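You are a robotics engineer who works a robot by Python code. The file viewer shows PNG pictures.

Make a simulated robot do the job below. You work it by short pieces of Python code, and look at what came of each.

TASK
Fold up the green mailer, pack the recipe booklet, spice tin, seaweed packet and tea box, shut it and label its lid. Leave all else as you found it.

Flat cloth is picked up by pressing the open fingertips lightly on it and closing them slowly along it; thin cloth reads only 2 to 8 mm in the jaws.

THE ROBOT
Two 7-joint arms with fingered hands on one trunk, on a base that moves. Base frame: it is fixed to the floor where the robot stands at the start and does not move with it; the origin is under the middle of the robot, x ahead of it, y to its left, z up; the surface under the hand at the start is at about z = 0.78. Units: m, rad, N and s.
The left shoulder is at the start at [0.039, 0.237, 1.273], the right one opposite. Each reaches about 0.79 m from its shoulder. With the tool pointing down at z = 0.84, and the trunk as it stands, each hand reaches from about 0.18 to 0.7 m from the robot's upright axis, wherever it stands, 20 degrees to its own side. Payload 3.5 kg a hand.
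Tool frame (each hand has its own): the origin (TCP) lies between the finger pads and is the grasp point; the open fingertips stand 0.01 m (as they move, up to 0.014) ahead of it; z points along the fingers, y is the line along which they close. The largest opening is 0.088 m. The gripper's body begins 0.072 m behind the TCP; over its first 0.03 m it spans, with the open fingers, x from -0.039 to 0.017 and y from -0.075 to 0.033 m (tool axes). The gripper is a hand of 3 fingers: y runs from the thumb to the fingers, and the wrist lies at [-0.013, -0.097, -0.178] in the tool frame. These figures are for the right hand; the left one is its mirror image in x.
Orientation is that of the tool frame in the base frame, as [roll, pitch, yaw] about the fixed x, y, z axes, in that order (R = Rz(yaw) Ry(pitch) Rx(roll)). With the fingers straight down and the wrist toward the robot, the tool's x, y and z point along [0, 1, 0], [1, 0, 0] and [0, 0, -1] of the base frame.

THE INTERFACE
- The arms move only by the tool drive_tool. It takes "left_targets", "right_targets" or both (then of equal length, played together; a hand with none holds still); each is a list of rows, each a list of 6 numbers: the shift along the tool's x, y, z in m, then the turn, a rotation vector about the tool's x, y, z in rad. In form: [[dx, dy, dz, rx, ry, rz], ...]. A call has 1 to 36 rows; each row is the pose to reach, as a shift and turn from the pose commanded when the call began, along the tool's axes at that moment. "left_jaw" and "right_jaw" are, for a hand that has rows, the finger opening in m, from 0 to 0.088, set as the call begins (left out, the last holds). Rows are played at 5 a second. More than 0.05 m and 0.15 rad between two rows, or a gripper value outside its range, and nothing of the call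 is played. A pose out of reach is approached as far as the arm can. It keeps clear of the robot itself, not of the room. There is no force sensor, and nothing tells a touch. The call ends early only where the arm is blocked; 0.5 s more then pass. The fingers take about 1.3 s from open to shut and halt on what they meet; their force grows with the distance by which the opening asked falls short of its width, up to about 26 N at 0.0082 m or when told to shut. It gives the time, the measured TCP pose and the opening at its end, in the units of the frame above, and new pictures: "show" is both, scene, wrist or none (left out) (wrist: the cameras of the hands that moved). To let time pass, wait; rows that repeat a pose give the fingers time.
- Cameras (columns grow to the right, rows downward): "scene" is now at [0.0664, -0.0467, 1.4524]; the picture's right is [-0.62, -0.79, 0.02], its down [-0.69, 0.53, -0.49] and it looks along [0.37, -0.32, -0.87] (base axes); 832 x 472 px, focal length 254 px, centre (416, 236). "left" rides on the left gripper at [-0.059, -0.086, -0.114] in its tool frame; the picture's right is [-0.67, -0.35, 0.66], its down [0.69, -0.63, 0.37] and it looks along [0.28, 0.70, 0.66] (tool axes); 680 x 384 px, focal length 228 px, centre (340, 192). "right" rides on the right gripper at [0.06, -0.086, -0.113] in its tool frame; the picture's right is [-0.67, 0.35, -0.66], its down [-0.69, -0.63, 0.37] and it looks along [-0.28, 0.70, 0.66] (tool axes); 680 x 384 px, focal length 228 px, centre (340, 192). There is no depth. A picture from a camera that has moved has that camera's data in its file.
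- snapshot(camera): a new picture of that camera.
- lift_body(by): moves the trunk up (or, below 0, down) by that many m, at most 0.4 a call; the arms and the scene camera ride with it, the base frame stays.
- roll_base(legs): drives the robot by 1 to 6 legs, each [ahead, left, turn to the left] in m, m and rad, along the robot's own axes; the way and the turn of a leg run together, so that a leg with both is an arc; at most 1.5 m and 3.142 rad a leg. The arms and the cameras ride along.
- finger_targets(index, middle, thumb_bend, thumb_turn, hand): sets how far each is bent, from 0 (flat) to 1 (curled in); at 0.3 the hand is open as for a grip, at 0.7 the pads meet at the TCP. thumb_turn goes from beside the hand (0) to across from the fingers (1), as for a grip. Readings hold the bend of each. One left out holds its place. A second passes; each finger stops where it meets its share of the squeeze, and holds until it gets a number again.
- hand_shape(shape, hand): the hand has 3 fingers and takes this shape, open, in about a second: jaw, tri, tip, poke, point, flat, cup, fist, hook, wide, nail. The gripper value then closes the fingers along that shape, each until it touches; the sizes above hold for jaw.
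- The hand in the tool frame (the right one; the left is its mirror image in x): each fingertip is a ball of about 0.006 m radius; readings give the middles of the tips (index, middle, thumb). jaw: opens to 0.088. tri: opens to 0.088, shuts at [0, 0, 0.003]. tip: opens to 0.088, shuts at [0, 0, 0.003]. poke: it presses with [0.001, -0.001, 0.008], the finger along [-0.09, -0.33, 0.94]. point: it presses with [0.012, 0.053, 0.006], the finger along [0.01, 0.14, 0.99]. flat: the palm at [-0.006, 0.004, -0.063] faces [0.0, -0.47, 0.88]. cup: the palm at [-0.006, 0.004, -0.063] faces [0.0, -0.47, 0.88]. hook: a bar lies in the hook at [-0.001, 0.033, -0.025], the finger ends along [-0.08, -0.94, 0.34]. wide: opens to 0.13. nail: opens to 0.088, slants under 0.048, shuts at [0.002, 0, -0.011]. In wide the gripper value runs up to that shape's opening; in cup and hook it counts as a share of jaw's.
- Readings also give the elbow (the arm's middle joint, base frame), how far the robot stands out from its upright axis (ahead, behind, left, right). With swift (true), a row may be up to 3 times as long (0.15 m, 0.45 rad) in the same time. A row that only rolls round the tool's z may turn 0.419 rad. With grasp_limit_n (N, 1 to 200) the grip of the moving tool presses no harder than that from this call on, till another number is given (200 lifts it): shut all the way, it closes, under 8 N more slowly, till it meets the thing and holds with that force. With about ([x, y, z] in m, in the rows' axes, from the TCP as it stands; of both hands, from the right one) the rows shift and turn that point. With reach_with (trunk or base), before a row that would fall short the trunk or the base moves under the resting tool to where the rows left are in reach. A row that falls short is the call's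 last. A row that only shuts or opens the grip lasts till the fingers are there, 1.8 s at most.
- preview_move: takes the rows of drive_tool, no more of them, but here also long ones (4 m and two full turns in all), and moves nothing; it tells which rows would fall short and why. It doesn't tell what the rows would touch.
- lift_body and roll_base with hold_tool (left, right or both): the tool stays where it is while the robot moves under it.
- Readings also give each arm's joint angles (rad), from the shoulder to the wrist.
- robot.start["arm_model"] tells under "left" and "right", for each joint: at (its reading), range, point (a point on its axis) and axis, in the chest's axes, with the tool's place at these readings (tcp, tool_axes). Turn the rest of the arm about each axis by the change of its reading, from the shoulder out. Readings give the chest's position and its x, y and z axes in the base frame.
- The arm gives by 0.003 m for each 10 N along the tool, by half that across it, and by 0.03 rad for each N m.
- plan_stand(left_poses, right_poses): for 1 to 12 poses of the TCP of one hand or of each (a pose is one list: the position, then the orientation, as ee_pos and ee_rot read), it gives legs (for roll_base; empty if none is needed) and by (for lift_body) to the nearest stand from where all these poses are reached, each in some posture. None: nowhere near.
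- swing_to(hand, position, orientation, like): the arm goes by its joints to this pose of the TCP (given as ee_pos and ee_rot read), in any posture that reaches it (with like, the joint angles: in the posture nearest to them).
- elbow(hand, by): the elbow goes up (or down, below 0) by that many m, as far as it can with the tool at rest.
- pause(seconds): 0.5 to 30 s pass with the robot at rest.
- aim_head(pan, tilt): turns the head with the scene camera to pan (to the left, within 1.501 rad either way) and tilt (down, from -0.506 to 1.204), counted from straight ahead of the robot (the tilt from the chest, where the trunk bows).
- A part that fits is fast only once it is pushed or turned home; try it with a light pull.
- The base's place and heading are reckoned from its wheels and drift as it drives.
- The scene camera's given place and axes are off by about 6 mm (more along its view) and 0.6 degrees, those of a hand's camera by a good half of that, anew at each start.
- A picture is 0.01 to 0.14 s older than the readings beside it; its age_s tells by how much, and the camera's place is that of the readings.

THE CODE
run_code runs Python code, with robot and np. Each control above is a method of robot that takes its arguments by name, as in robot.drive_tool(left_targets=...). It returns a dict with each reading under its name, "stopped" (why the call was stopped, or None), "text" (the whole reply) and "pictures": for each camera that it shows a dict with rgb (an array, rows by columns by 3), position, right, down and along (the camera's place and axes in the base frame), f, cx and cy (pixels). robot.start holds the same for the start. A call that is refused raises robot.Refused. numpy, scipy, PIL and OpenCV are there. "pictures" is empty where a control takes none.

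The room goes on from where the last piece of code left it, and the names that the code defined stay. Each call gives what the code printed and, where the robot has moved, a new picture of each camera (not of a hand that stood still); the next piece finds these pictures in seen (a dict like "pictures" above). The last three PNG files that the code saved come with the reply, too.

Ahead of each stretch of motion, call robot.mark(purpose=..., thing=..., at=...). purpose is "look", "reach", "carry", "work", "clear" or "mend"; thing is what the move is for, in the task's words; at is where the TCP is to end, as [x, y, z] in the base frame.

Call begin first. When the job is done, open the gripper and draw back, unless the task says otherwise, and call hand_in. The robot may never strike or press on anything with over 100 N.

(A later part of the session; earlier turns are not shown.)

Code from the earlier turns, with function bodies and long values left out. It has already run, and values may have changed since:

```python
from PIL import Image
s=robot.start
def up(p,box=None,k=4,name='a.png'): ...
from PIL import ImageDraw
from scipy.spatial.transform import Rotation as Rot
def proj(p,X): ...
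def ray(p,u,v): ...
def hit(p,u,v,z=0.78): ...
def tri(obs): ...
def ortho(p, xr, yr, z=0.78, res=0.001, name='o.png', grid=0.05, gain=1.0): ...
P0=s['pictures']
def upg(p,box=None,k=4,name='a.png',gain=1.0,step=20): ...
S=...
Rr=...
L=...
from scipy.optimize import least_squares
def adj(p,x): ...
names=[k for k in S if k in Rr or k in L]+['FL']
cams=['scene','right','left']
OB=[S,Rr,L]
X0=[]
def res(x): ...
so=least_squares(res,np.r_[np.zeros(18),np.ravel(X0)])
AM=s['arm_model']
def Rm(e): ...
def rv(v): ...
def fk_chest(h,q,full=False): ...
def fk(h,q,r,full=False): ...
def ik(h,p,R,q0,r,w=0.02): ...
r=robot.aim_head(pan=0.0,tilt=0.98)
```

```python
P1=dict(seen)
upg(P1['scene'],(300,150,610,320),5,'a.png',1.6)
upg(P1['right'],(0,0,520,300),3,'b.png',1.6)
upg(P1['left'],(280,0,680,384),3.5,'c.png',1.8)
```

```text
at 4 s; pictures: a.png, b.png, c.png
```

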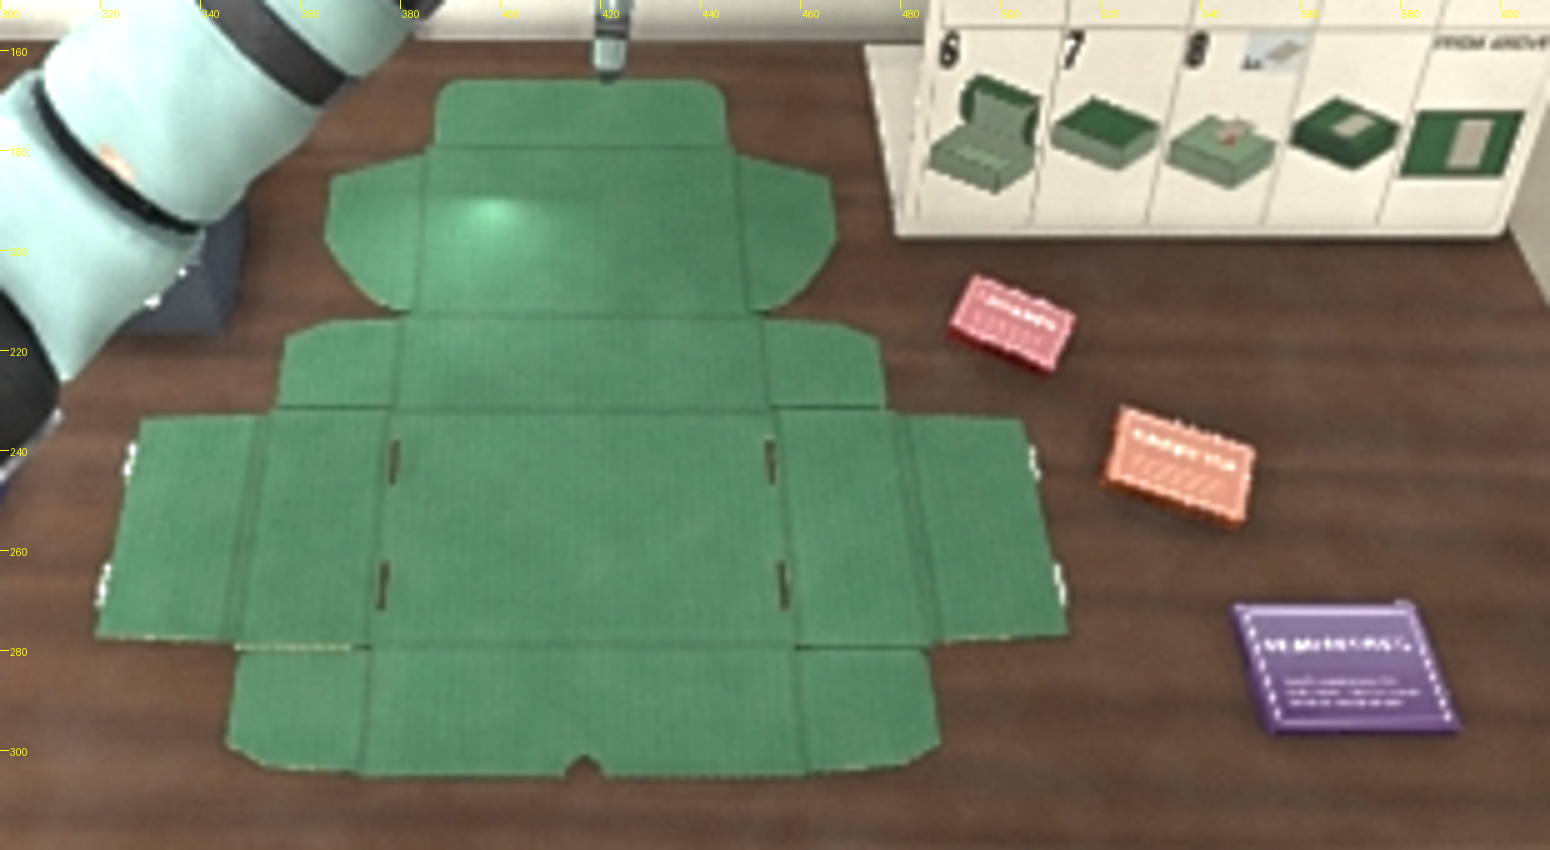

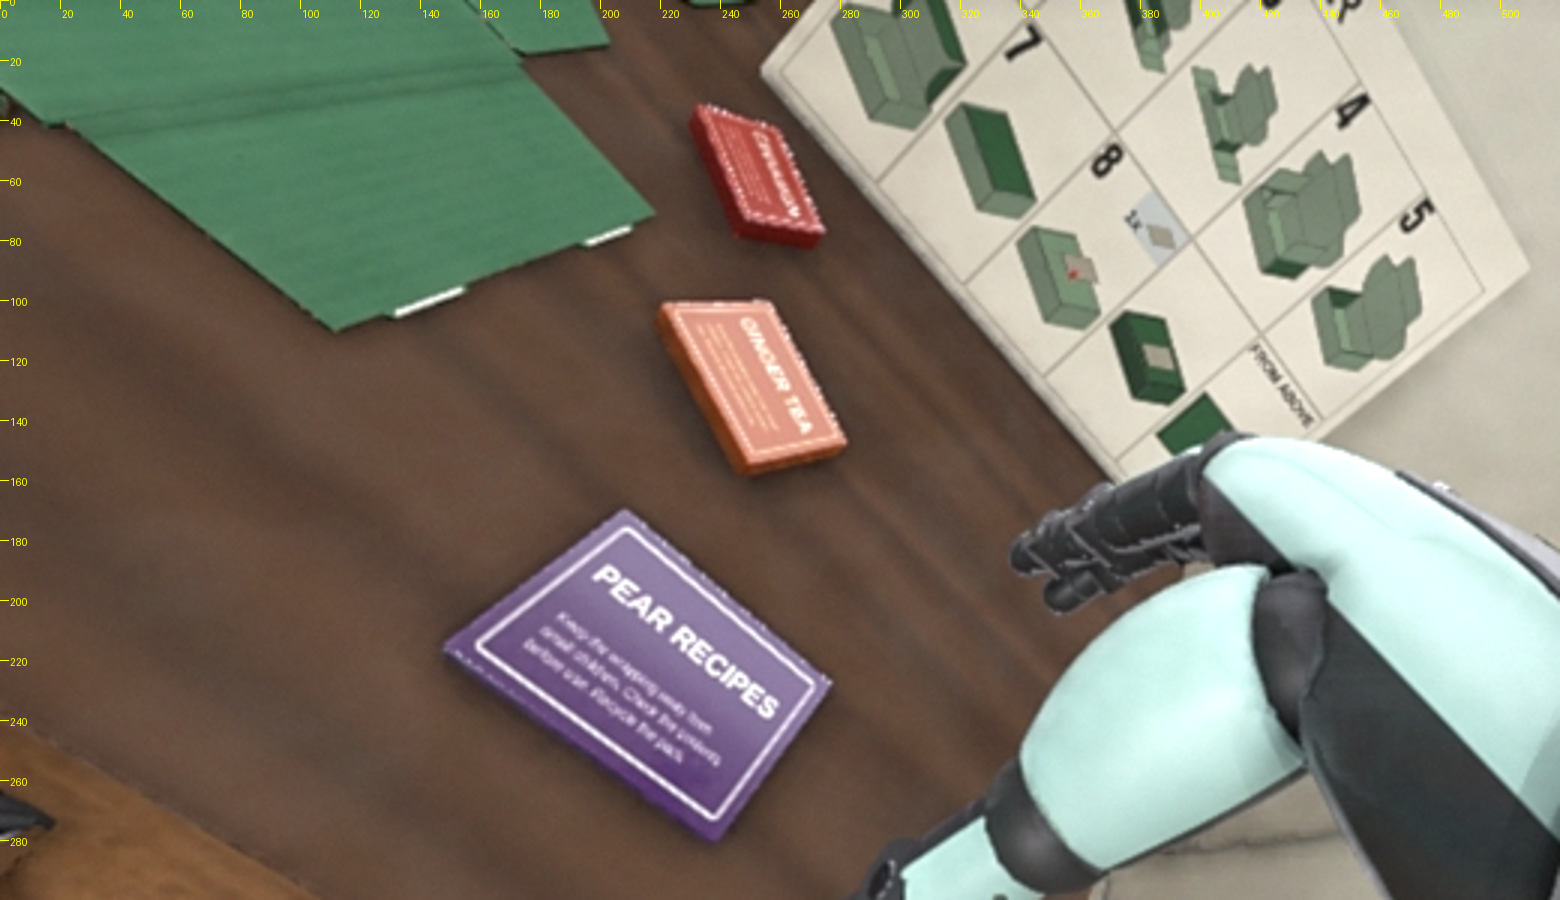

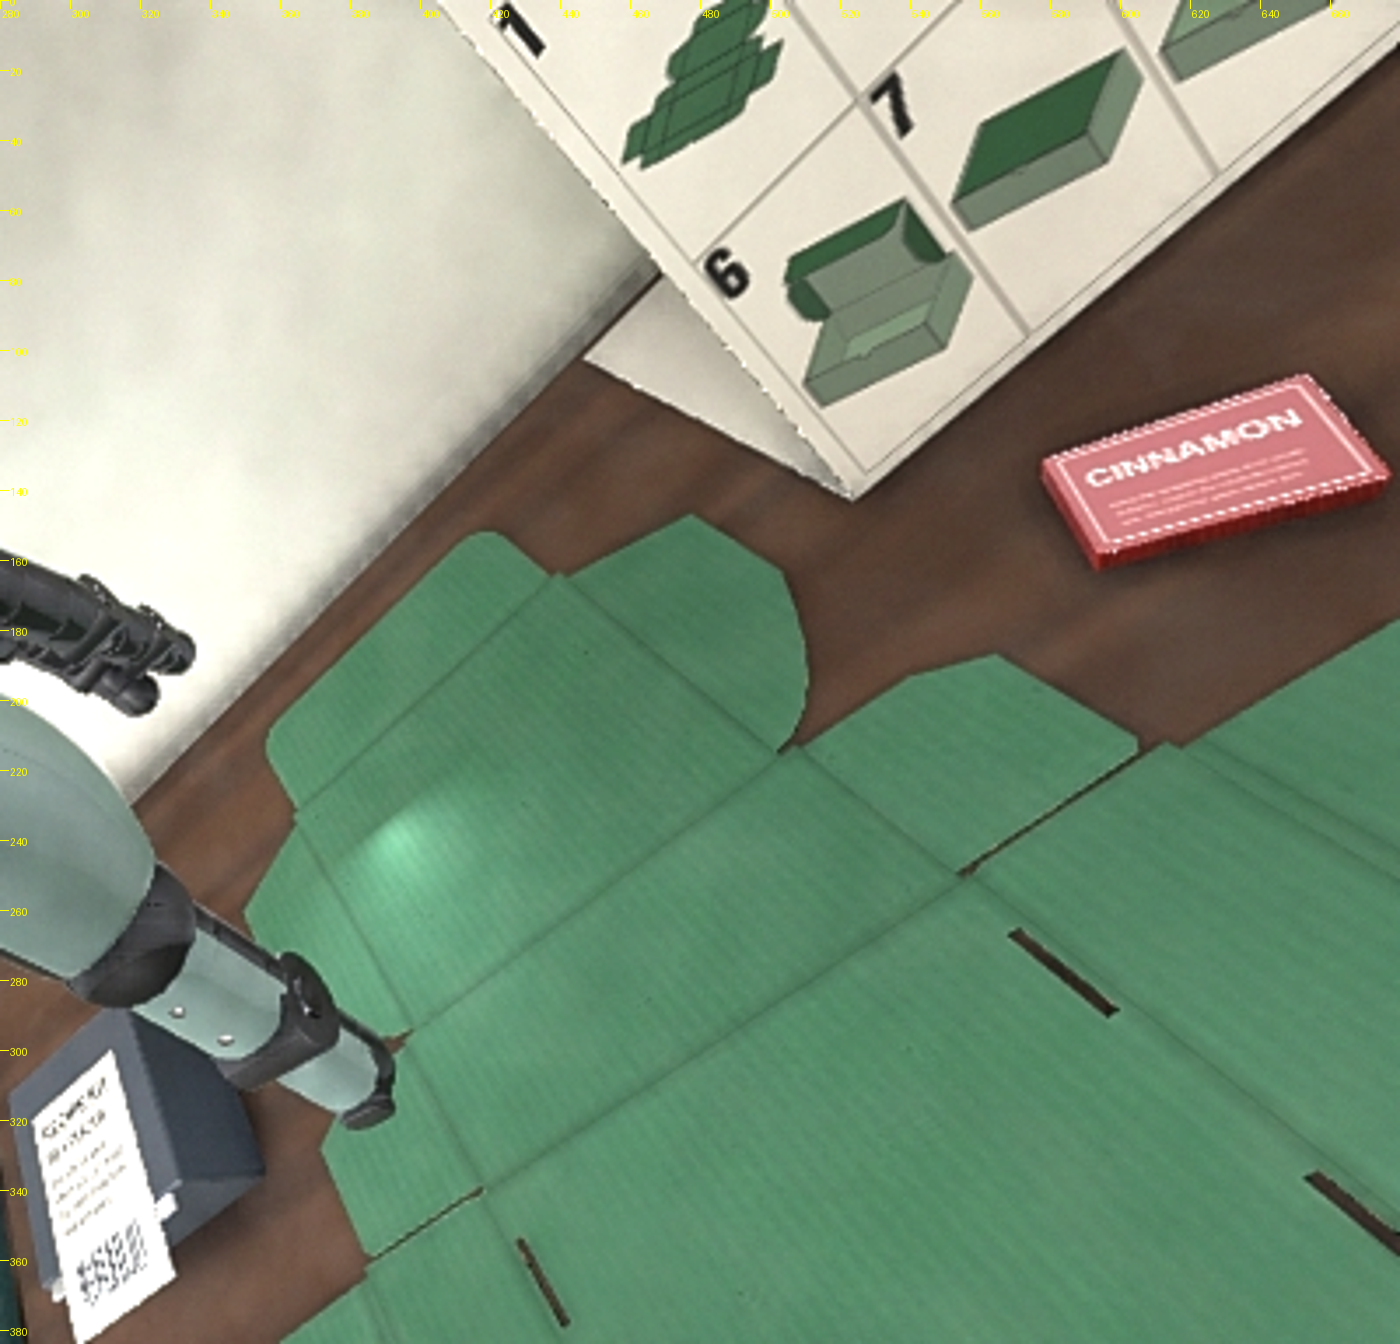

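```python
S.update(sBL=(382.3,231.8),sFL=(395.8,253),sBR=(444.7,201.2),sFR=(459.7,218.8),c0=(439.5,156),eFRt=(497,230.5))
S.pop('eFR')
Rr.update(sBL=(115.7,41.3),sBR=(263.3,201),sFR=(209.3,247.3),eBRb=(318,222))
S1=dict(BL=(377.6,231.8),BR=(455.2,232),FL=(374.4,278.8),FR=(459,278.8),LIf=(328.2,234),LIn=(319.2,277.4),RIf=(504.2,234.2),RIn=(513.8,276.8),eBL=(357.2,217.6),eBR=(475.6,217.8),dL=(366.2,185.4),dR=(465.8,185.4),lidL=(385.2,179.6),lidR=(447.2,179.6),hL=(382.6,212.8),hR=(450,212.8),fwL=(371.6,305.2),fwR=(461.2,305.2),eFRt=(488.2,298.8),sBL=(378.8,242.2),sFL=(376.6,267.2),sBR=(454.2,242.2),sFR=(456.6,267.2),c0=(479.2,197.4))
R1=dict(RIf=(218.7,70.7),RIn=(111,110.3),eBR=(203.3,15),eBRb=(173.3,18.3),c0=(253.3,23.3))
L1=dict(BL=(418.3,339.7),BR=(554.3,250.3),eBR=(565.1,186.9),eBRb=(605.4,214.3),dR=(477.7,146.9),lidR=(439.4,163.7),lidL=(364,233.1),hL=(397.4,294.9),hR=(502.6,214.6),dL=(349.7,260.6),eBL=(371.7,329.4),sBR=(583.7,277.7),sBL=(435.1,366.3),c0=(523.7,142.9),l2=(289.4,321),l1=(312,300.3),l4=(330.3,364.6))
def mount(p,x):
    C=np.stack([np.asarray(p[k],float) for k in('right','down','along')],1)
    U,_,Vt=np.linalg.svd(C); C=U@Vt
    q=dict(p); q['position']=np.asarray(p['position'])+C@x[:3]; C2=C@rv(x[3:6])
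    q['right'],q['down'],q['along']=C2.T
    return q
def drift(p,d):
    R=rv([0,0,d[2]]); q=dict(p); q['position']=R@np.asarray(p['position'])+[d[0],d[1],0]
    for k in('right','down','along'): q[k]=R@np.asarray(p[k])
    return q
views=[(P0['scene'],0,1,S),(P0['right'],1,1,Rr),(P0['left'],2,1,L),(P1['scene'],0,0,S1),(P1['right'],1,0,R1),(P1['left'],2,0,L1)]
names=sorted({k for v in views for k in v[3] if sum(k in w[3] for w in views)>1})
X0=[tri([(v[0],*v[3][k]) for v in views if k in v[3]])[0] for k in names]
def Qs(x):
    Q=[]
    for p,c,old,d in views:
        q=mount(p,x[6*c:6*c+6]); Q.append(drift(q,x[18:21]) if old else q)
    return Q
def res(x):
    r=[];Q=Qs(x);X=x[21:].reshape(-1,3)
    for j,k in enumerate(names):
        for q,v in zip(Q,views):
            if k in v[3]: r+=list((proj(q,X[j])-v[3][k])/0.5)
    for i,sg in enumerate((1,.55,.55)):
        r+=list(x[6*i:6*i+3]/(0.004*sg))+list(x[6*i+3:6*i+6]/(0.007*sg))
    r+=list(x[18:21]/[0.005,0.005,0.01])
    zs=[X[names.index(k),2] for k in('BL','BR','FR','FL','sBL','sBR','sFL','sFR')]
    r+=[(z-np.mean(zs))/0.0003 for z in zs]
    return np.array(r)
so=least_squares(res,np.r_[np.zeros(21),np.ravel(X0)],loss='soft_l1')
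print(so.cost,so.x[:18].reshape(3,6),so.x[18:21])
PT=dict(zip(names,so.x[21:].reshape(-1,3)))
MNT=dict(scene=so.x[0:6],right=so.x[6:12],left=so.x[12:18])
c=np.mean([PT[k] for k in('BL','BR','FL','FR')],0)
d=sum(PT[a]-PT[b] for a,b in(('BL','BR'),('FL','FR'),('LIf','RIf'),('LIn','RIn'),('dL','dR')))
th=np.arctan2(-d[0],d[1]); print(c,th)
for k in names: print(k,PT[k],rv([0,0,-th])@(PT[k]-c))
```

```text
36.250227966654876 [[ 0.      0.0052 -0.0084  0.0013  0.0054 -0.0013]
 [ 0.0019 -0.0006  0.0065 -0.0004 -0.0006 -0.0006]
 [ 0.0013  0.0015 -0.0017 -0.0012  0.0008  0.0042]] [-0.0022 -0.003   0.0038]
[ 0.3674 -0.3318  0.78  ] -0.1143792225947012
BL [ 0.4615 -0.2207  0.78  ] [ 0.0807  0.1211 -0.    ]
BR [ 0.4338 -0.4608  0.78  ] [ 0.0806 -0.1206  0.    ]
FL [ 0.3019 -0.2028  0.78  ] [-0.0798  0.1207 -0.    ]
FR [ 0.2726 -0.4428  0.7801] [-0.0815 -0.1212  0.    ]
LIf [ 0.4706 -0.0638  0.7797] [ 0.0719  0.278  -0.0003]
LIn [ 0.3232 -0.0481  0.7822] [-0.0763  0.2768  0.0022]
RIf [ 0.4082 -0.617   0.7806] [ 0.0731 -0.2787  0.0006]
RIn [ 0.263  -0.6006  0.78  ] [-0.0731 -0.279  -0.    ]
c0 [ 0.5668 -0.5775  0.7788] [ 0.2261 -0.2213 -0.0012]
d1 [ 0.6454 -0.1273  0.8435] [0.2528 0.2349 0.0635]
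d2 [ 0.6538 -0.01    0.8504] [0.2477 0.3524 0.0703]
dL [ 0.6637 -0.1864  0.7792] [ 0.2777  0.1782 -0.0008]
dR [ 0.6207 -0.5379  0.7837] [ 0.2752 -0.1759  0.0037]
eBL [ 0.5233 -0.1536  0.7815] [0.1346 0.1948 0.0015]
eBR [ 0.4804 -0.5415  0.7788] [ 0.1361 -0.1954 -0.0013]
eBRb [ 0.4295 -0.5344  0.778 ] [ 0.0848 -0.1943 -0.002 ]
eFRt [ 0.2102 -0.5124  0.7758] [-0.1357 -0.1974 -0.0042]
fwL [ 0.2269 -0.1947  0.7843] [-0.1553  0.1201  0.0042]
fwR [ 0.2001 -0.4354  0.7813] [-0.1545 -0.122   0.0012]
hL [ 0.534  -0.2376  0.7809] [0.1547 0.1126 0.0008]
hR [ 0.5103 -0.4624  0.7783] [ 0.1569 -0.1135 -0.0017]
l1 [ 0.6178 -0.1033  0.8517] [0.2227 0.2556 0.0717]
l2 [ 0.6252 -0.0275  0.8537] [0.2213 0.3317 0.0737]
l3 [ 0.5121 -0.0145  0.8501] [0.1075 0.3317 0.07  ]
l4 [ 0.5039 -0.0909  0.8518] [0.1081 0.2549 0.0717]
lidL [ 0.686  -0.2548  0.78  ] [ 0.3077  0.1129 -0.    ]
lidR [ 0.6623 -0.4781  0.777 ] [ 0.3097 -0.1117 -0.003 ]
sBL [ 0.4213 -0.2199  0.78  ] [ 0.0407  0.1173 -0.    ]
sBR [ 0.3949 -0.4527  0.78  ] [ 0.041 -0.117 -0.   ]
sFL [ 0.338  -0.2114  0.78  ] [-0.043   0.1162 -0.    ]
sFR [ 0.3111 -0.4437  0.78  ] [-0.0432 -0.1176  0.    ]
at 4 s; pictures: none, as the robot has not moved
```

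```python
a=upg(P1['right'],(255,240,365,345),7,None,2.0); b=upg(P0['right'],(325,135,435,240),7,None,2.0)
I=Image.new('RGB',(a.width*2,a.height)); I.paste(a,(0,0)); I.paste(b,(a.width,0)); I.save('a.png')
a=upg(P0['left'],(310,240,420,345),7,None,2.0); b=upg(P0['left'],(250,135,360,240),7,None,2.0)
I=Image.new('RGB',(a.width*2,a.height)); I.paste(a,(0,0)); I.paste(b,(a.width,0)); I.save('b.png')
upg(P1['scene'],(600,220,760,320),9,'c.png',1.5)
```

```text
at 4 s; pictures: a.png, b.png, c.png
```

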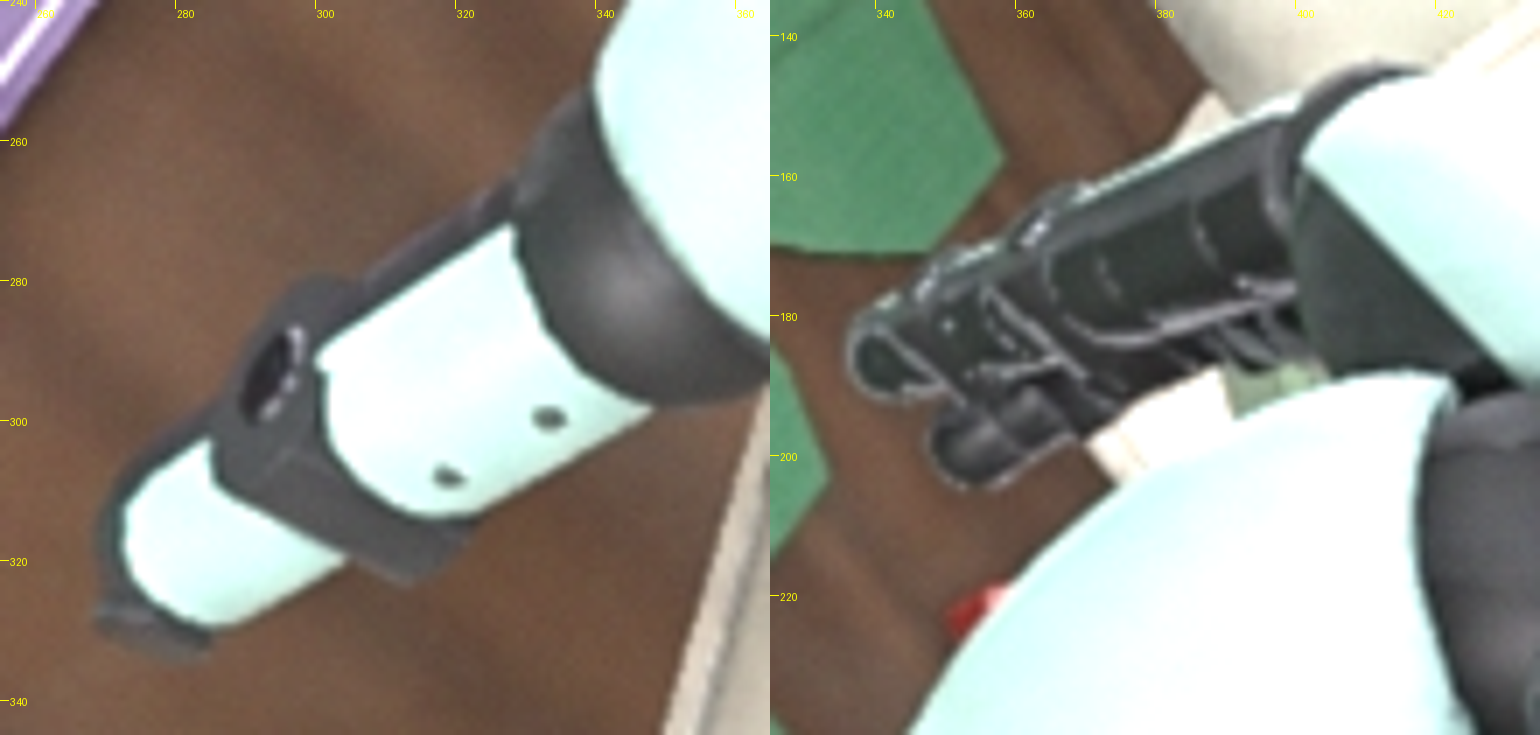

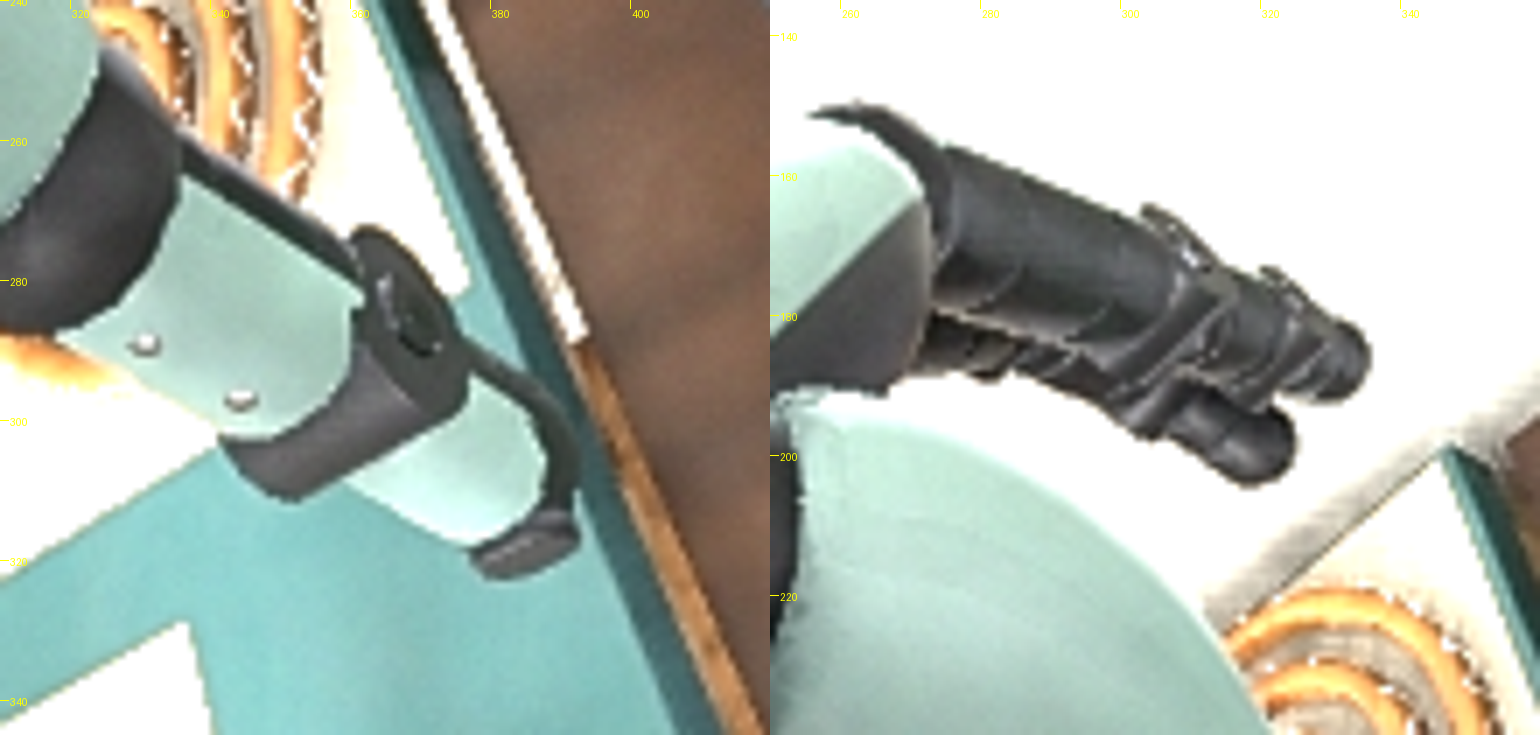

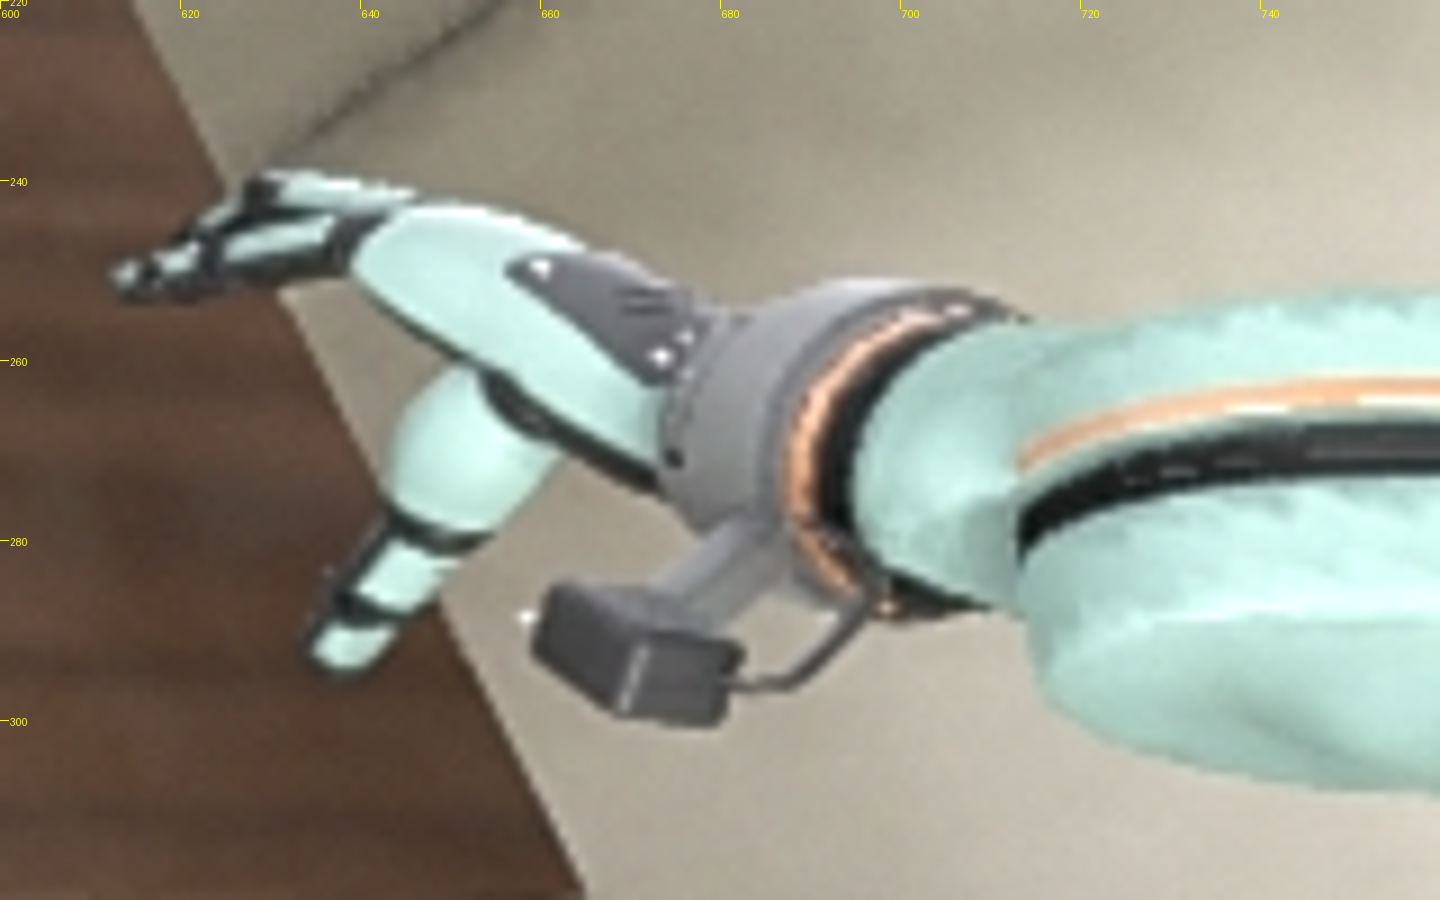

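```python
BO=np.array([0.3674,-0.3318,0.780]); BT=-0.1144; RB=rv([0,0,BT])   # work frame W: X ahead, Y left, z=0 top of the flat blank
def W(p): return BO+RB@np.asarray(p,float)
def Wi(P): return RB.T@(np.asarray(P,float)-BO)
D0=np.array([[0,1,0],[1,0,0],[0,0,-1]],float).T
rad=np.radians
def O(yaw=0,pitch=0,roll=0):
    "tool rotation in W. pitch>0: fingers point ahead; roll>0: fingers point to the hand's left; yaw>0: turned left"
    return rv([0,0,rad(yaw)])@rv([0,-rad(pitch),0])@rv([rad(roll),0,0])@D0
LAST=r
def meas(h,r=None):
    r=r or LAST; return Wi(r[h+'_ee_pos']),RB.T@Rm(r[h+'_ee_rot'])
CMD={h:meas(h) for h in('left','right')}
def tips(h,r=None):
    r=r or LAST; p,R=meas(h,r); return p+np.array(r[h+'_fingertips'])@R.T
def ang(A,B): return np.linalg.norm(Rot.from_matrix(A.T@B).as_rotvec())
def lerp(a,b,t): return (a[0]+(b[0]-a[0])*t, a[1]@rv(Rot.from_matrix(a[1].T@b[1]).as_rotvec()*t))
def seg(a,b,step=0.04,astep=0.13,n=None):
    n=n or max(1,int(np.ceil(max(np.linalg.norm(b[0]-a[0])/step,ang(a[1],b[1])/astep))))
    return [lerp(a,b,(i+1)/n) for i in range(n)]
def path(h,*wps,step=0.04,astep=0.13,start=None):
    a=start or CMD[h]; out=[]
    for w in wps:
        b=(np.asarray(w[0],float),w[1] if w[1] is not None else a[1]); st=w[2] if len(w)>2 else step
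        out+=seg(a,b,st,astep); a=b
    return out
def rows(h,ps,start=None):
    p0,R0=start or CMD[h]
    return [[float(x) for x in np.r_[R0.T@(p-p0),Rot.from_matrix(R0.T@R).as_rotvec()]] for p,R in ps]
def stretch(h,ps,n):
    if len(ps)==n: return ps
    q=[CMD[h]]+ps; out=[]
    for i in range(1,n+1):
        t=i*len(ps)/n; k=min(int(t),len(ps)-1); out.append(lerp(q[k],q[k+1],t-k))
    return out
def prev(L=None,R=None):
    kw={}
    n=max(len(L or []),len(R or []))
    if L: kw['left_targets']=rows('left',stretch('left',L,n))
    if R: kw['right_targets']=rows('right',stretch('right',R,n))
    return robot.preview_move(**kw)['text']
def report(hs=('left','right')):
    for h in hs:
        p,R=meas(h); e=Rot.from_matrix(R@CMD[h][1].T).as_rotvec()
        print(h,'tcp',p,'err mm',np.round((p-CMD[h][0])*1000,1),'rot',np.round(np.degrees(e),1),'open',LAST[h+'_opening'],LAST[h+'_shape'],LAST[h+'_bend'])
        print('   tipsW',np.round(tips(h),4).tolist(),'tool',LAST[h+'_fingertips'],'q',LAST[h+'_joint angles'])
def go(L=None,R=None,lj=None,rj=None,show=None,quiet=False,**kw):
    global LAST
    n=max(len(L or []),len(R or []))
    P={}
    if L: P['left']=stretch('left',L,n)
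    if R: P['right']=stretch('right',R,n)
    for i in range(0,n,36):
        k=dict(kw)
        for h in P: k[h+'_targets']=rows(h,P[h][i:i+36])
        if i==0:
            if lj is not None: k['left_jaw']=lj
            if rj is not None: k['right_jaw']=rj
        if show: k['show']=show
        LAST=robot.drive_tool(**k)
        for h in P: CMD[h]=P[h][i:i+36][-1]
        if LAST['stopped']:
            print('STOPPED',LAST['stopped']); print(LAST['text']); break
    if not quiet: print('t',LAST['clock']); report(list(P))
    return LAST
def sync(h,k=1.0): CMD[h]=lerp(CMD[h],meas(h),k)
def mark(purpose,thing,p): robot.mark(purpose=purpose,thing=thing,at=[round(float(x),4) for x in W(p)])
def cam(name,p=None):
    "picture with the mount correction, in frame W"
    p=mount(p or seen[name],MNT[name]); q=dict(p); q['position']=Wi(p['position'])
    for k in('right','down','along'): q[k]=RB.T@p[k]
    return q
def snap(name):
    return cam(name,robot.snapshot(camera=name)['pictures'][name])
print(CMD)
for yaw,pitch in((0,0),(0,20),(20,20),(35,20),(45,20),(30,35)):
    Rr_=O(yaw,pitch); p=np.array([-0.165,-0.05,0.01])-Rr_@[0,-0.028,-0.004]
    print(yaw,pitch,prev(R=path('right',(p+[0,0,0.05],Rr_),(p,None))))
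print(prev(L=path('left',((0.015,0.06,0.06),O(-65)),((0.015,0.06,0.009),None))))
```

```text
{'left': (array([ 0.1084, -0.0104,  0.3098]), array([[-0.0006,  1.    , -0.0016],
       [ 1.    ,  0.0006,  0.002 ],
       [ 0.002 , -0.0016, -1.    ]])), 'right': (array([-0.1185, -0.4757,  0.157 ]), array([[-0.0046,  1.    , -0.0016],
       [ 1.    ,  0.0046,  0.002 ],
       [ 0.002 , -0.0016, -1.    ]]))}
0 0 every row is in reach
right fingertips at the last pose, as now bent (base frame): [[0.275, -0.366, 0.785], [0.274, -0.38, 0.784], [0.176, -0.36, 0.786]]
0 20 every row is in reach
right fingertips at the last pose, as now bent (base frame): [[0.272, -0.366, 0.811], [0.272, -0.38, 0.811], [0.179, -0.36, 0.778]]
20 20 every row is in reach
right fingertips at the last pose, as now bent (base frame): [[0.269, -0.34, 0.811], [0.273, -0.354, 0.811], [0.179, -0.367, 0.778]]
35 20 every row is in reach
right fingertips at the last pose, as now bent (base frame): [[0.261, -0.323, 0.811], [0.269, -0.334, 0.811], [0.181, -0.371, 0.778]]
45 20 every row is in reach
right fingertips at the last pose, as now bent (base frame): [[0.253, -0.312, 0.811], [0.263, -0.323, 0.811], [0.183, -0.374, 0.778]]
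30 35 every row is in reach
right fingertips at the last pose, as now bent (base frame): [[0.257, -0.331, 0.83], [0.264, -0.344, 0.83], [0.184, -0.368, 0.774]]
every row is in reach
left fingertips at the last pose, as now bent (base frame): [[0.399, -0.321, 0.789], [0.413, -0.317, 0.788], [0.372, -0.225, 0.79]]
at 4 s; pictures: scene
```

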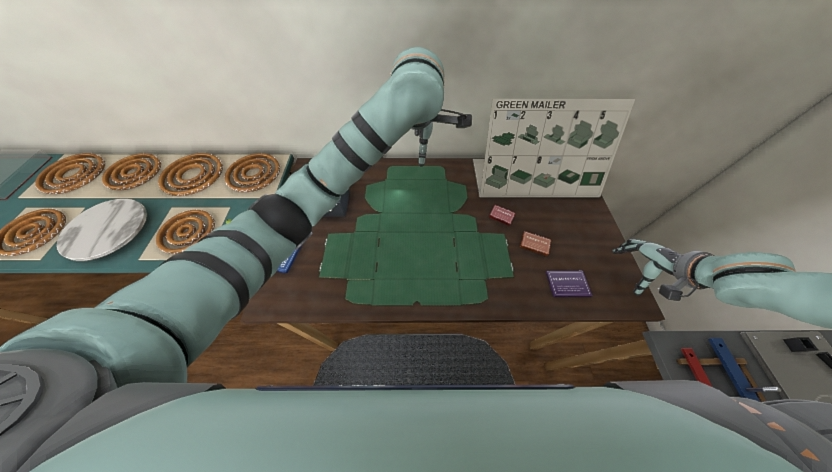

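```python
mark("reach","green mailer",(-0.14,-0.05,0.04))
LAST=robot.hand_shape(shape='nail',hand='right'); report(['right'])
Rs=O(10,20)
pr=np.array([-0.168,-0.05,0.035])-Rs@[0,-0.028,-0.004]
go(L=path('left',((0.015,0.06,0.035),O(-60))),R=path('right',(pr+[0,-0.08,0.06],O(10,15)),(pr,Rs)),lj=0.04,rj=0.044)
```

```text
right tcp [-0.1185 -0.4757  0.1571] err mm [0.  0.  0.1] rot [0. 0. 0.] open 0.0829 nail [0.31, 0.9, 0.33, 0.97]
   tipsW [[-0.0695, -0.4756, 0.1538], [-0.1205, -0.4824, 0.1931], [-0.1683, -0.4762, 0.1562]] tool [[-0.0001, 0.049, 0.0032], [-0.0066, -0.0021, -0.036], [-0.0002, -0.0498, 0.001]] q [-0.698, 1.768, -0.024, 2.021, 0.696, -0.328, 1.183]
t 8.5
left tcp [0.0149 0.0617 0.0359] err mm [-0.1  1.7  0.9] rot [0.2 0.1 0.3] open 0.04 jaw [0.52, 0.52, 0.52, 1.0]
   tipsW [[0.0241, 0.0362, 0.0332], [0.0359, 0.044, 0.0328], [0.0014, 0.0853, 0.0328]] tool [[-0.0049, 0.0267, 0.0026], [0.0093, 0.0259, 0.003], [0.0003, -0.0271, 0.0032]] q [0.627, 0.522, -0.942, 1.485, 1.161, -0.948, 0.042]
right tcp [-0.1401 -0.0454  0.0418] err mm [ 0.6 -0.2  1. ] rot [-0.1  0.1 -0.2] open 0.0442 nail [0.57, 0.93, 0.38, 1.0]
   tipsW [[-0.1179, -0.0402, 0.0617], [-0.1544, -0.0549, 0.0777], [-0.1709, -0.0491, 0.044]] tool [[0.0013, 0.0282, -0.011], [-0.007, -0.0025, -0.0391], [0.0016, -0.0284, -0.0126]] q [-0.152, 0.367, -0.967, 2.005, -0.459, -1.133, 1.367]
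at 9 s; pictures: scene, right, left
```

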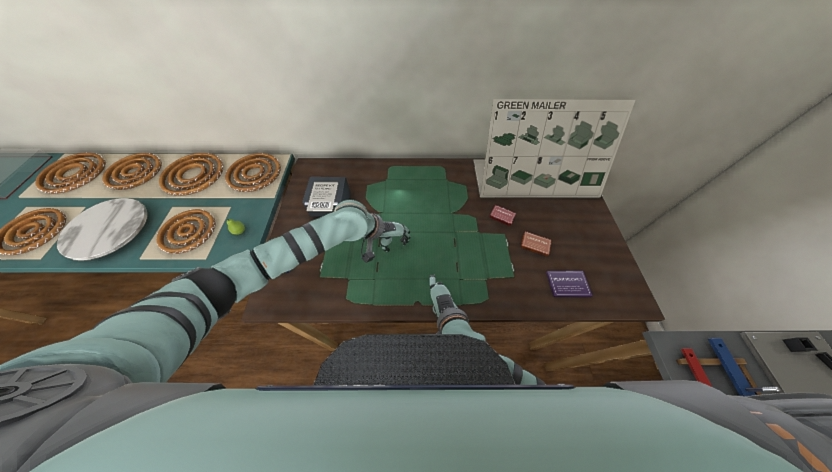

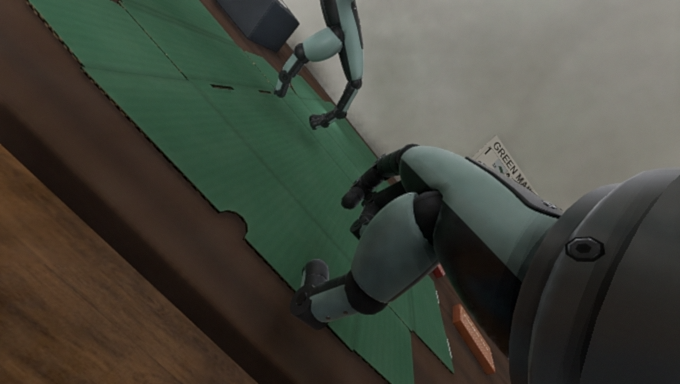

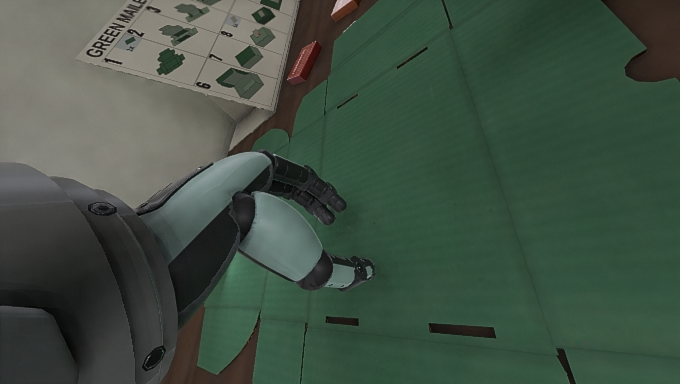

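```python
P2={k:cam(k) for k in seen}
upg(P2['right'],(190,140,420,384),5,'a.png',2.4)
upg(P2['left'],(280,160,600,384),4,'b.png',2.2)
def overlay(p,pts=(),lines=(),box=None,k=3,name='c.png',gain=1.8):
    im=upg(p,box,k,None,gain); b=box or (0,0); D=ImageDraw.Draw(im,'RGBA')
    f=lambda X:tuple((proj(p,X)-b[:2])*k)
    for l in lines:
        for a_,b_ in zip(l[:-1],l[1:]):
            q=[np.array(a_)+(np.array(b_)-a_)*t for t in np.linspace(0,1,21)]
            for u,v in zip(q[:-1],q[1:]):
                if min((u-p['position'])@p['along'],(v-p['position'])@p['along'])>0.01: D.line([f(u),f(v)],fill=(255,80,255,170))
    for X in pts:
        u,v=f(X); D.ellipse([u-3,v-3,u+3,v+3],outline=(255,0,0,255))
    if name: im.save(name)
    return im
overlay(P2['right'],list(tips('right'))+list(tips('left')),[[(-.155,.121,0),(-.155,-.121,0),(-.081,-.121,0),(-.081,.121,0),(-.155,.121,0)]],k=2)
for uv in((330,315),(358,325),(430,323),(494,327)): print(hit(P2['left'],*uv,0))
for uv in((100,90),(217,211),(246,238),(290,286),(360,357)): print(hit(P2['right'],*uv,0))
```

```text
[0.0591 0.1141 0.    ]
[0.0313 0.1193 0.    ]
[-0.0212  0.1151  0.    ]
[-0.0535  0.115   0.    ]
[-0.1548  0.104   0.    ]
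[-0.1544  0.0127  0.    ]
[-0.1526 -0.0114  0.    ]
[-0.1538 -0.0537 -0.    ]
[-0.1526 -0.1261 -0.    ]
at 9 s; pictures: a.png, b.png, c.png
```

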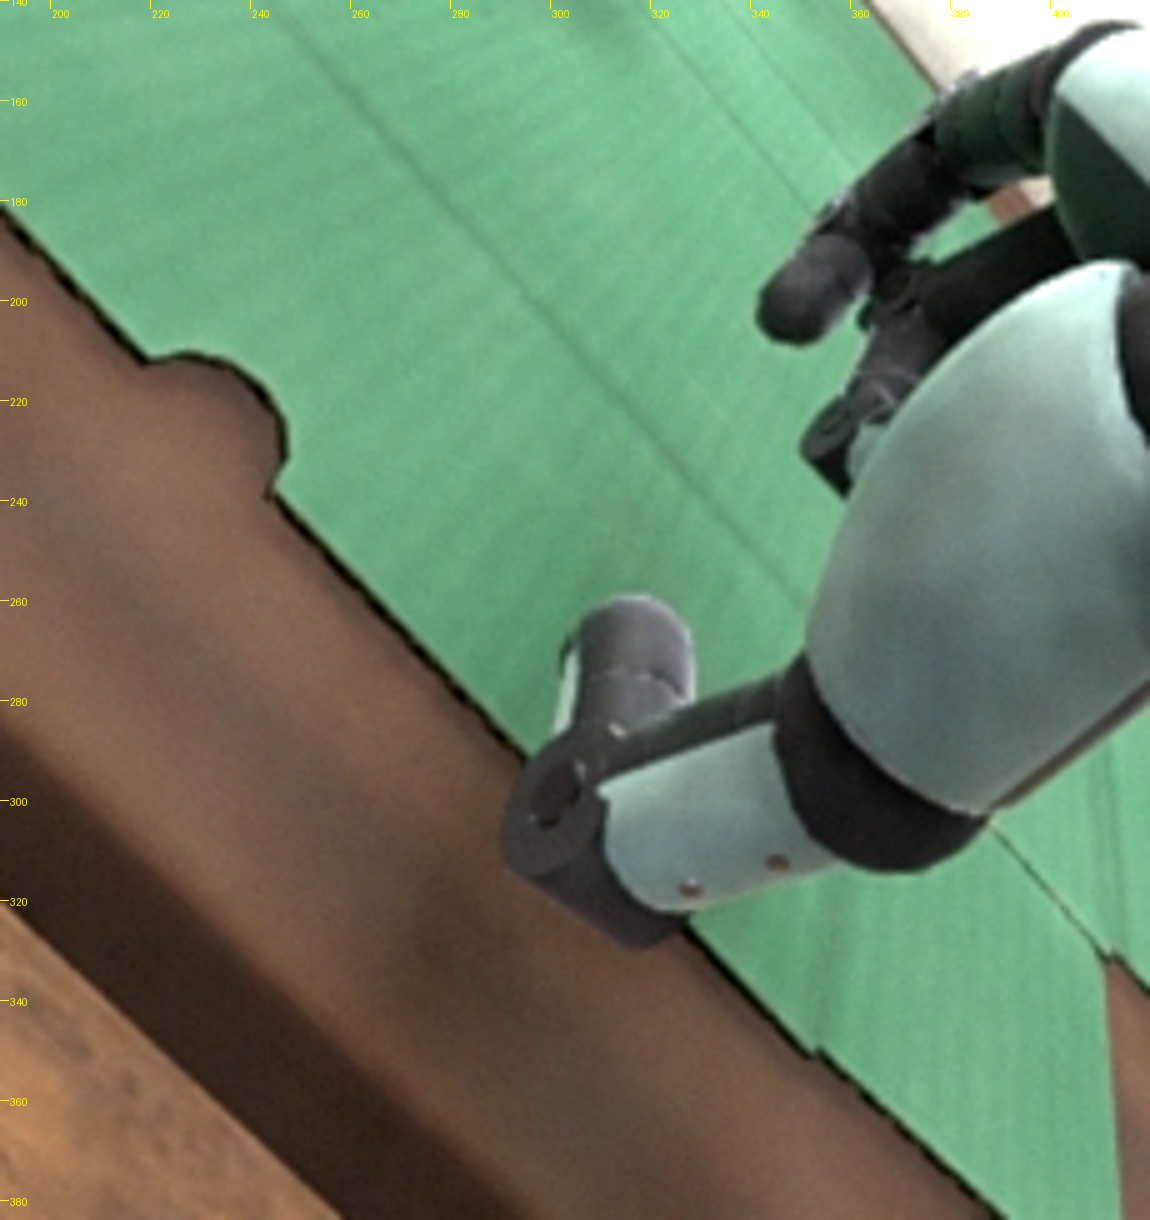

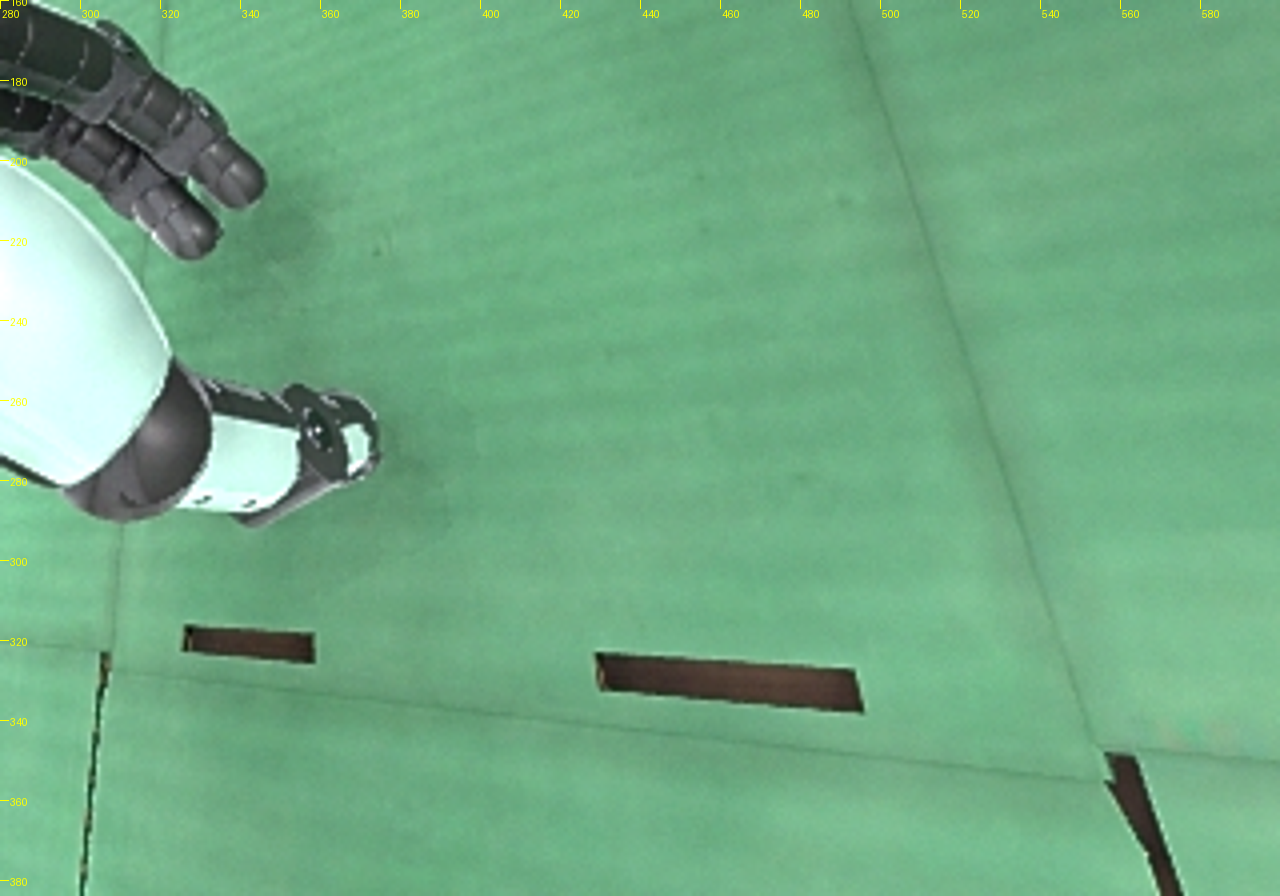

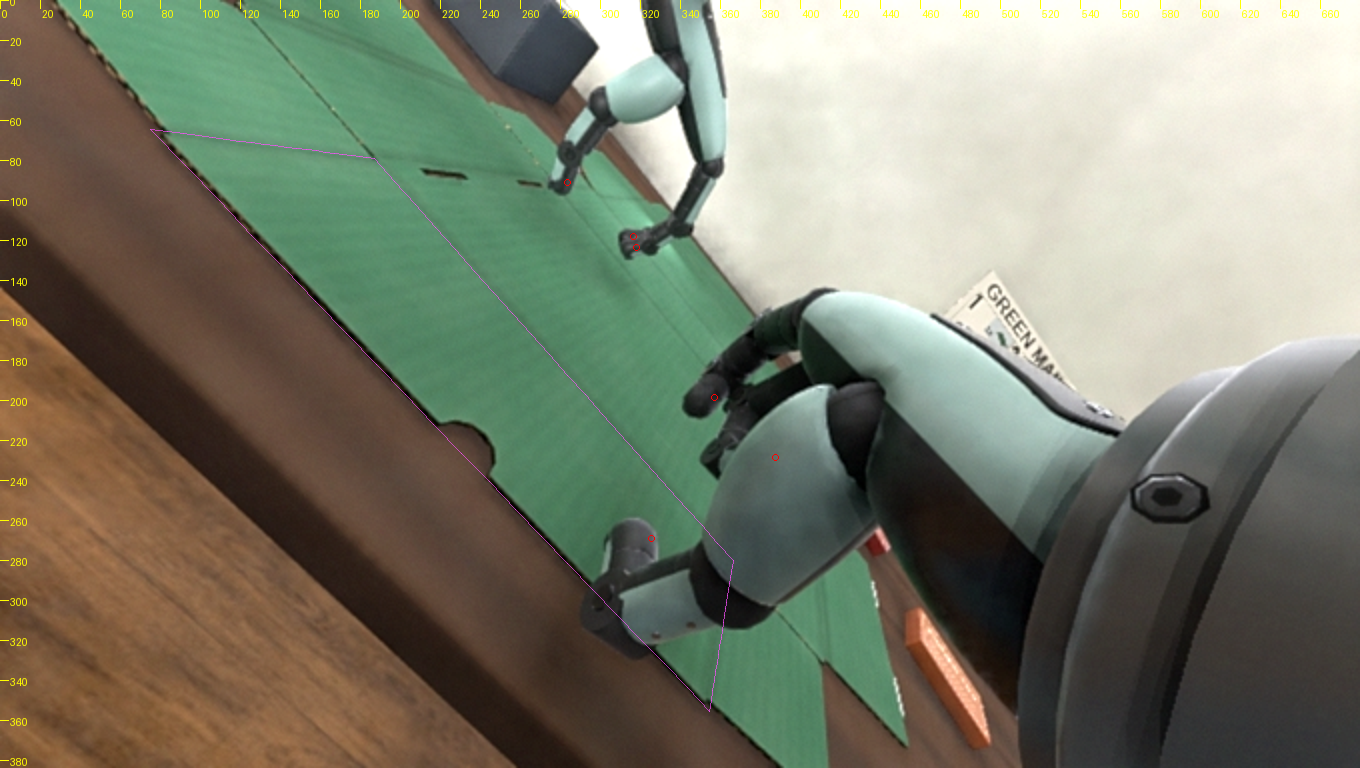

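```python
def tooled(h,p,r=None):
    "camera in the tool frame"
    P,R=meas(h,r); q=dict(p); q['position']=R.T@(p['position']-P)
    for k in('right','down','along'): q[k]=R.T@p[k]
    return q
def raw(name,p=None):
    p=p or seen[name]; q=dict(p); q['position']=Wi(p['position'])
    for k in('right','down','along'): q[k]=RB.T@np.asarray(p[k])
    return q
for nm,q in(('raw',tooled('right',raw('right'))),('cor',tooled('right',cam('right')))):
    print(nm,q['position'])
    print(proj(q,LAST['right_fingertips']),proj(q,s['right_fingertips']))
    def onx(u,v,x):
        d=ray(q,u,v); return q['position']+d*(x-q['position'][0])/d[0]
    print('IP',onx(301,299,0.009),'tip',onx(316,270,0.0016),'IP open',onx(294,294,0.008),'tip open',onx(279,316,0))
q=tooled('left',raw('left')); print(proj(q,LAST['left_fingertips']),proj(q,s['left_fingertips']))
q=tooled('left',cam('left')); print(proj(q,LAST['left_fingertips']),proj(q,s['left_fingertips']))
upg(P2['right'],(260,0,380,140),8,'a.png',2.4)
```

```text
raw [ 0.0596 -0.0872 -0.1113]
[[358.8724 197.5715]
 [388.7022 225.9384]
 [330.1208 264.2775]] [[351.696  183.3419]
 [361.8198 195.9331]
 [300.2378 305.9393]]
IP [ 0.009  -0.0523 -0.0141] tip [ 0.0016 -0.03   -0.0008] IP open [ 0.008  -0.0484 -0.0031] tip open [ 0.     -0.0549  0.0178]
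cor [ 0.0569 -0.0817 -0.1085]
[[357.0385 198.6292]
 [387.8506 228.9173]
 [325.9648 269.4093]] [[349.8517 183.7394]
 [360.3859 196.763 ]
 [294.1231 313.7044]]
IP [ 0.009  -0.0487 -0.0164] tip [ 0.0016 -0.0272 -0.0031] IP open [ 0.008  -0.045  -0.0058] tip open [ 0.     -0.0509  0.0148]
[[340.5809 203.1764]
 [328.9336 216.4078]
 [366.8861 268.9729]] [[330.1944 185.1171]
 [319.735  196.1483]
 [383.0162 304.9381]]
[[338.7723 200.8855]
 [327.3299 214.0779]
 [364.5739 265.1926]] [[328.5445 183.2021]
 [318.265  194.2286]
 [380.229  300.0167]]
at 9 s; pictures: a.png
```

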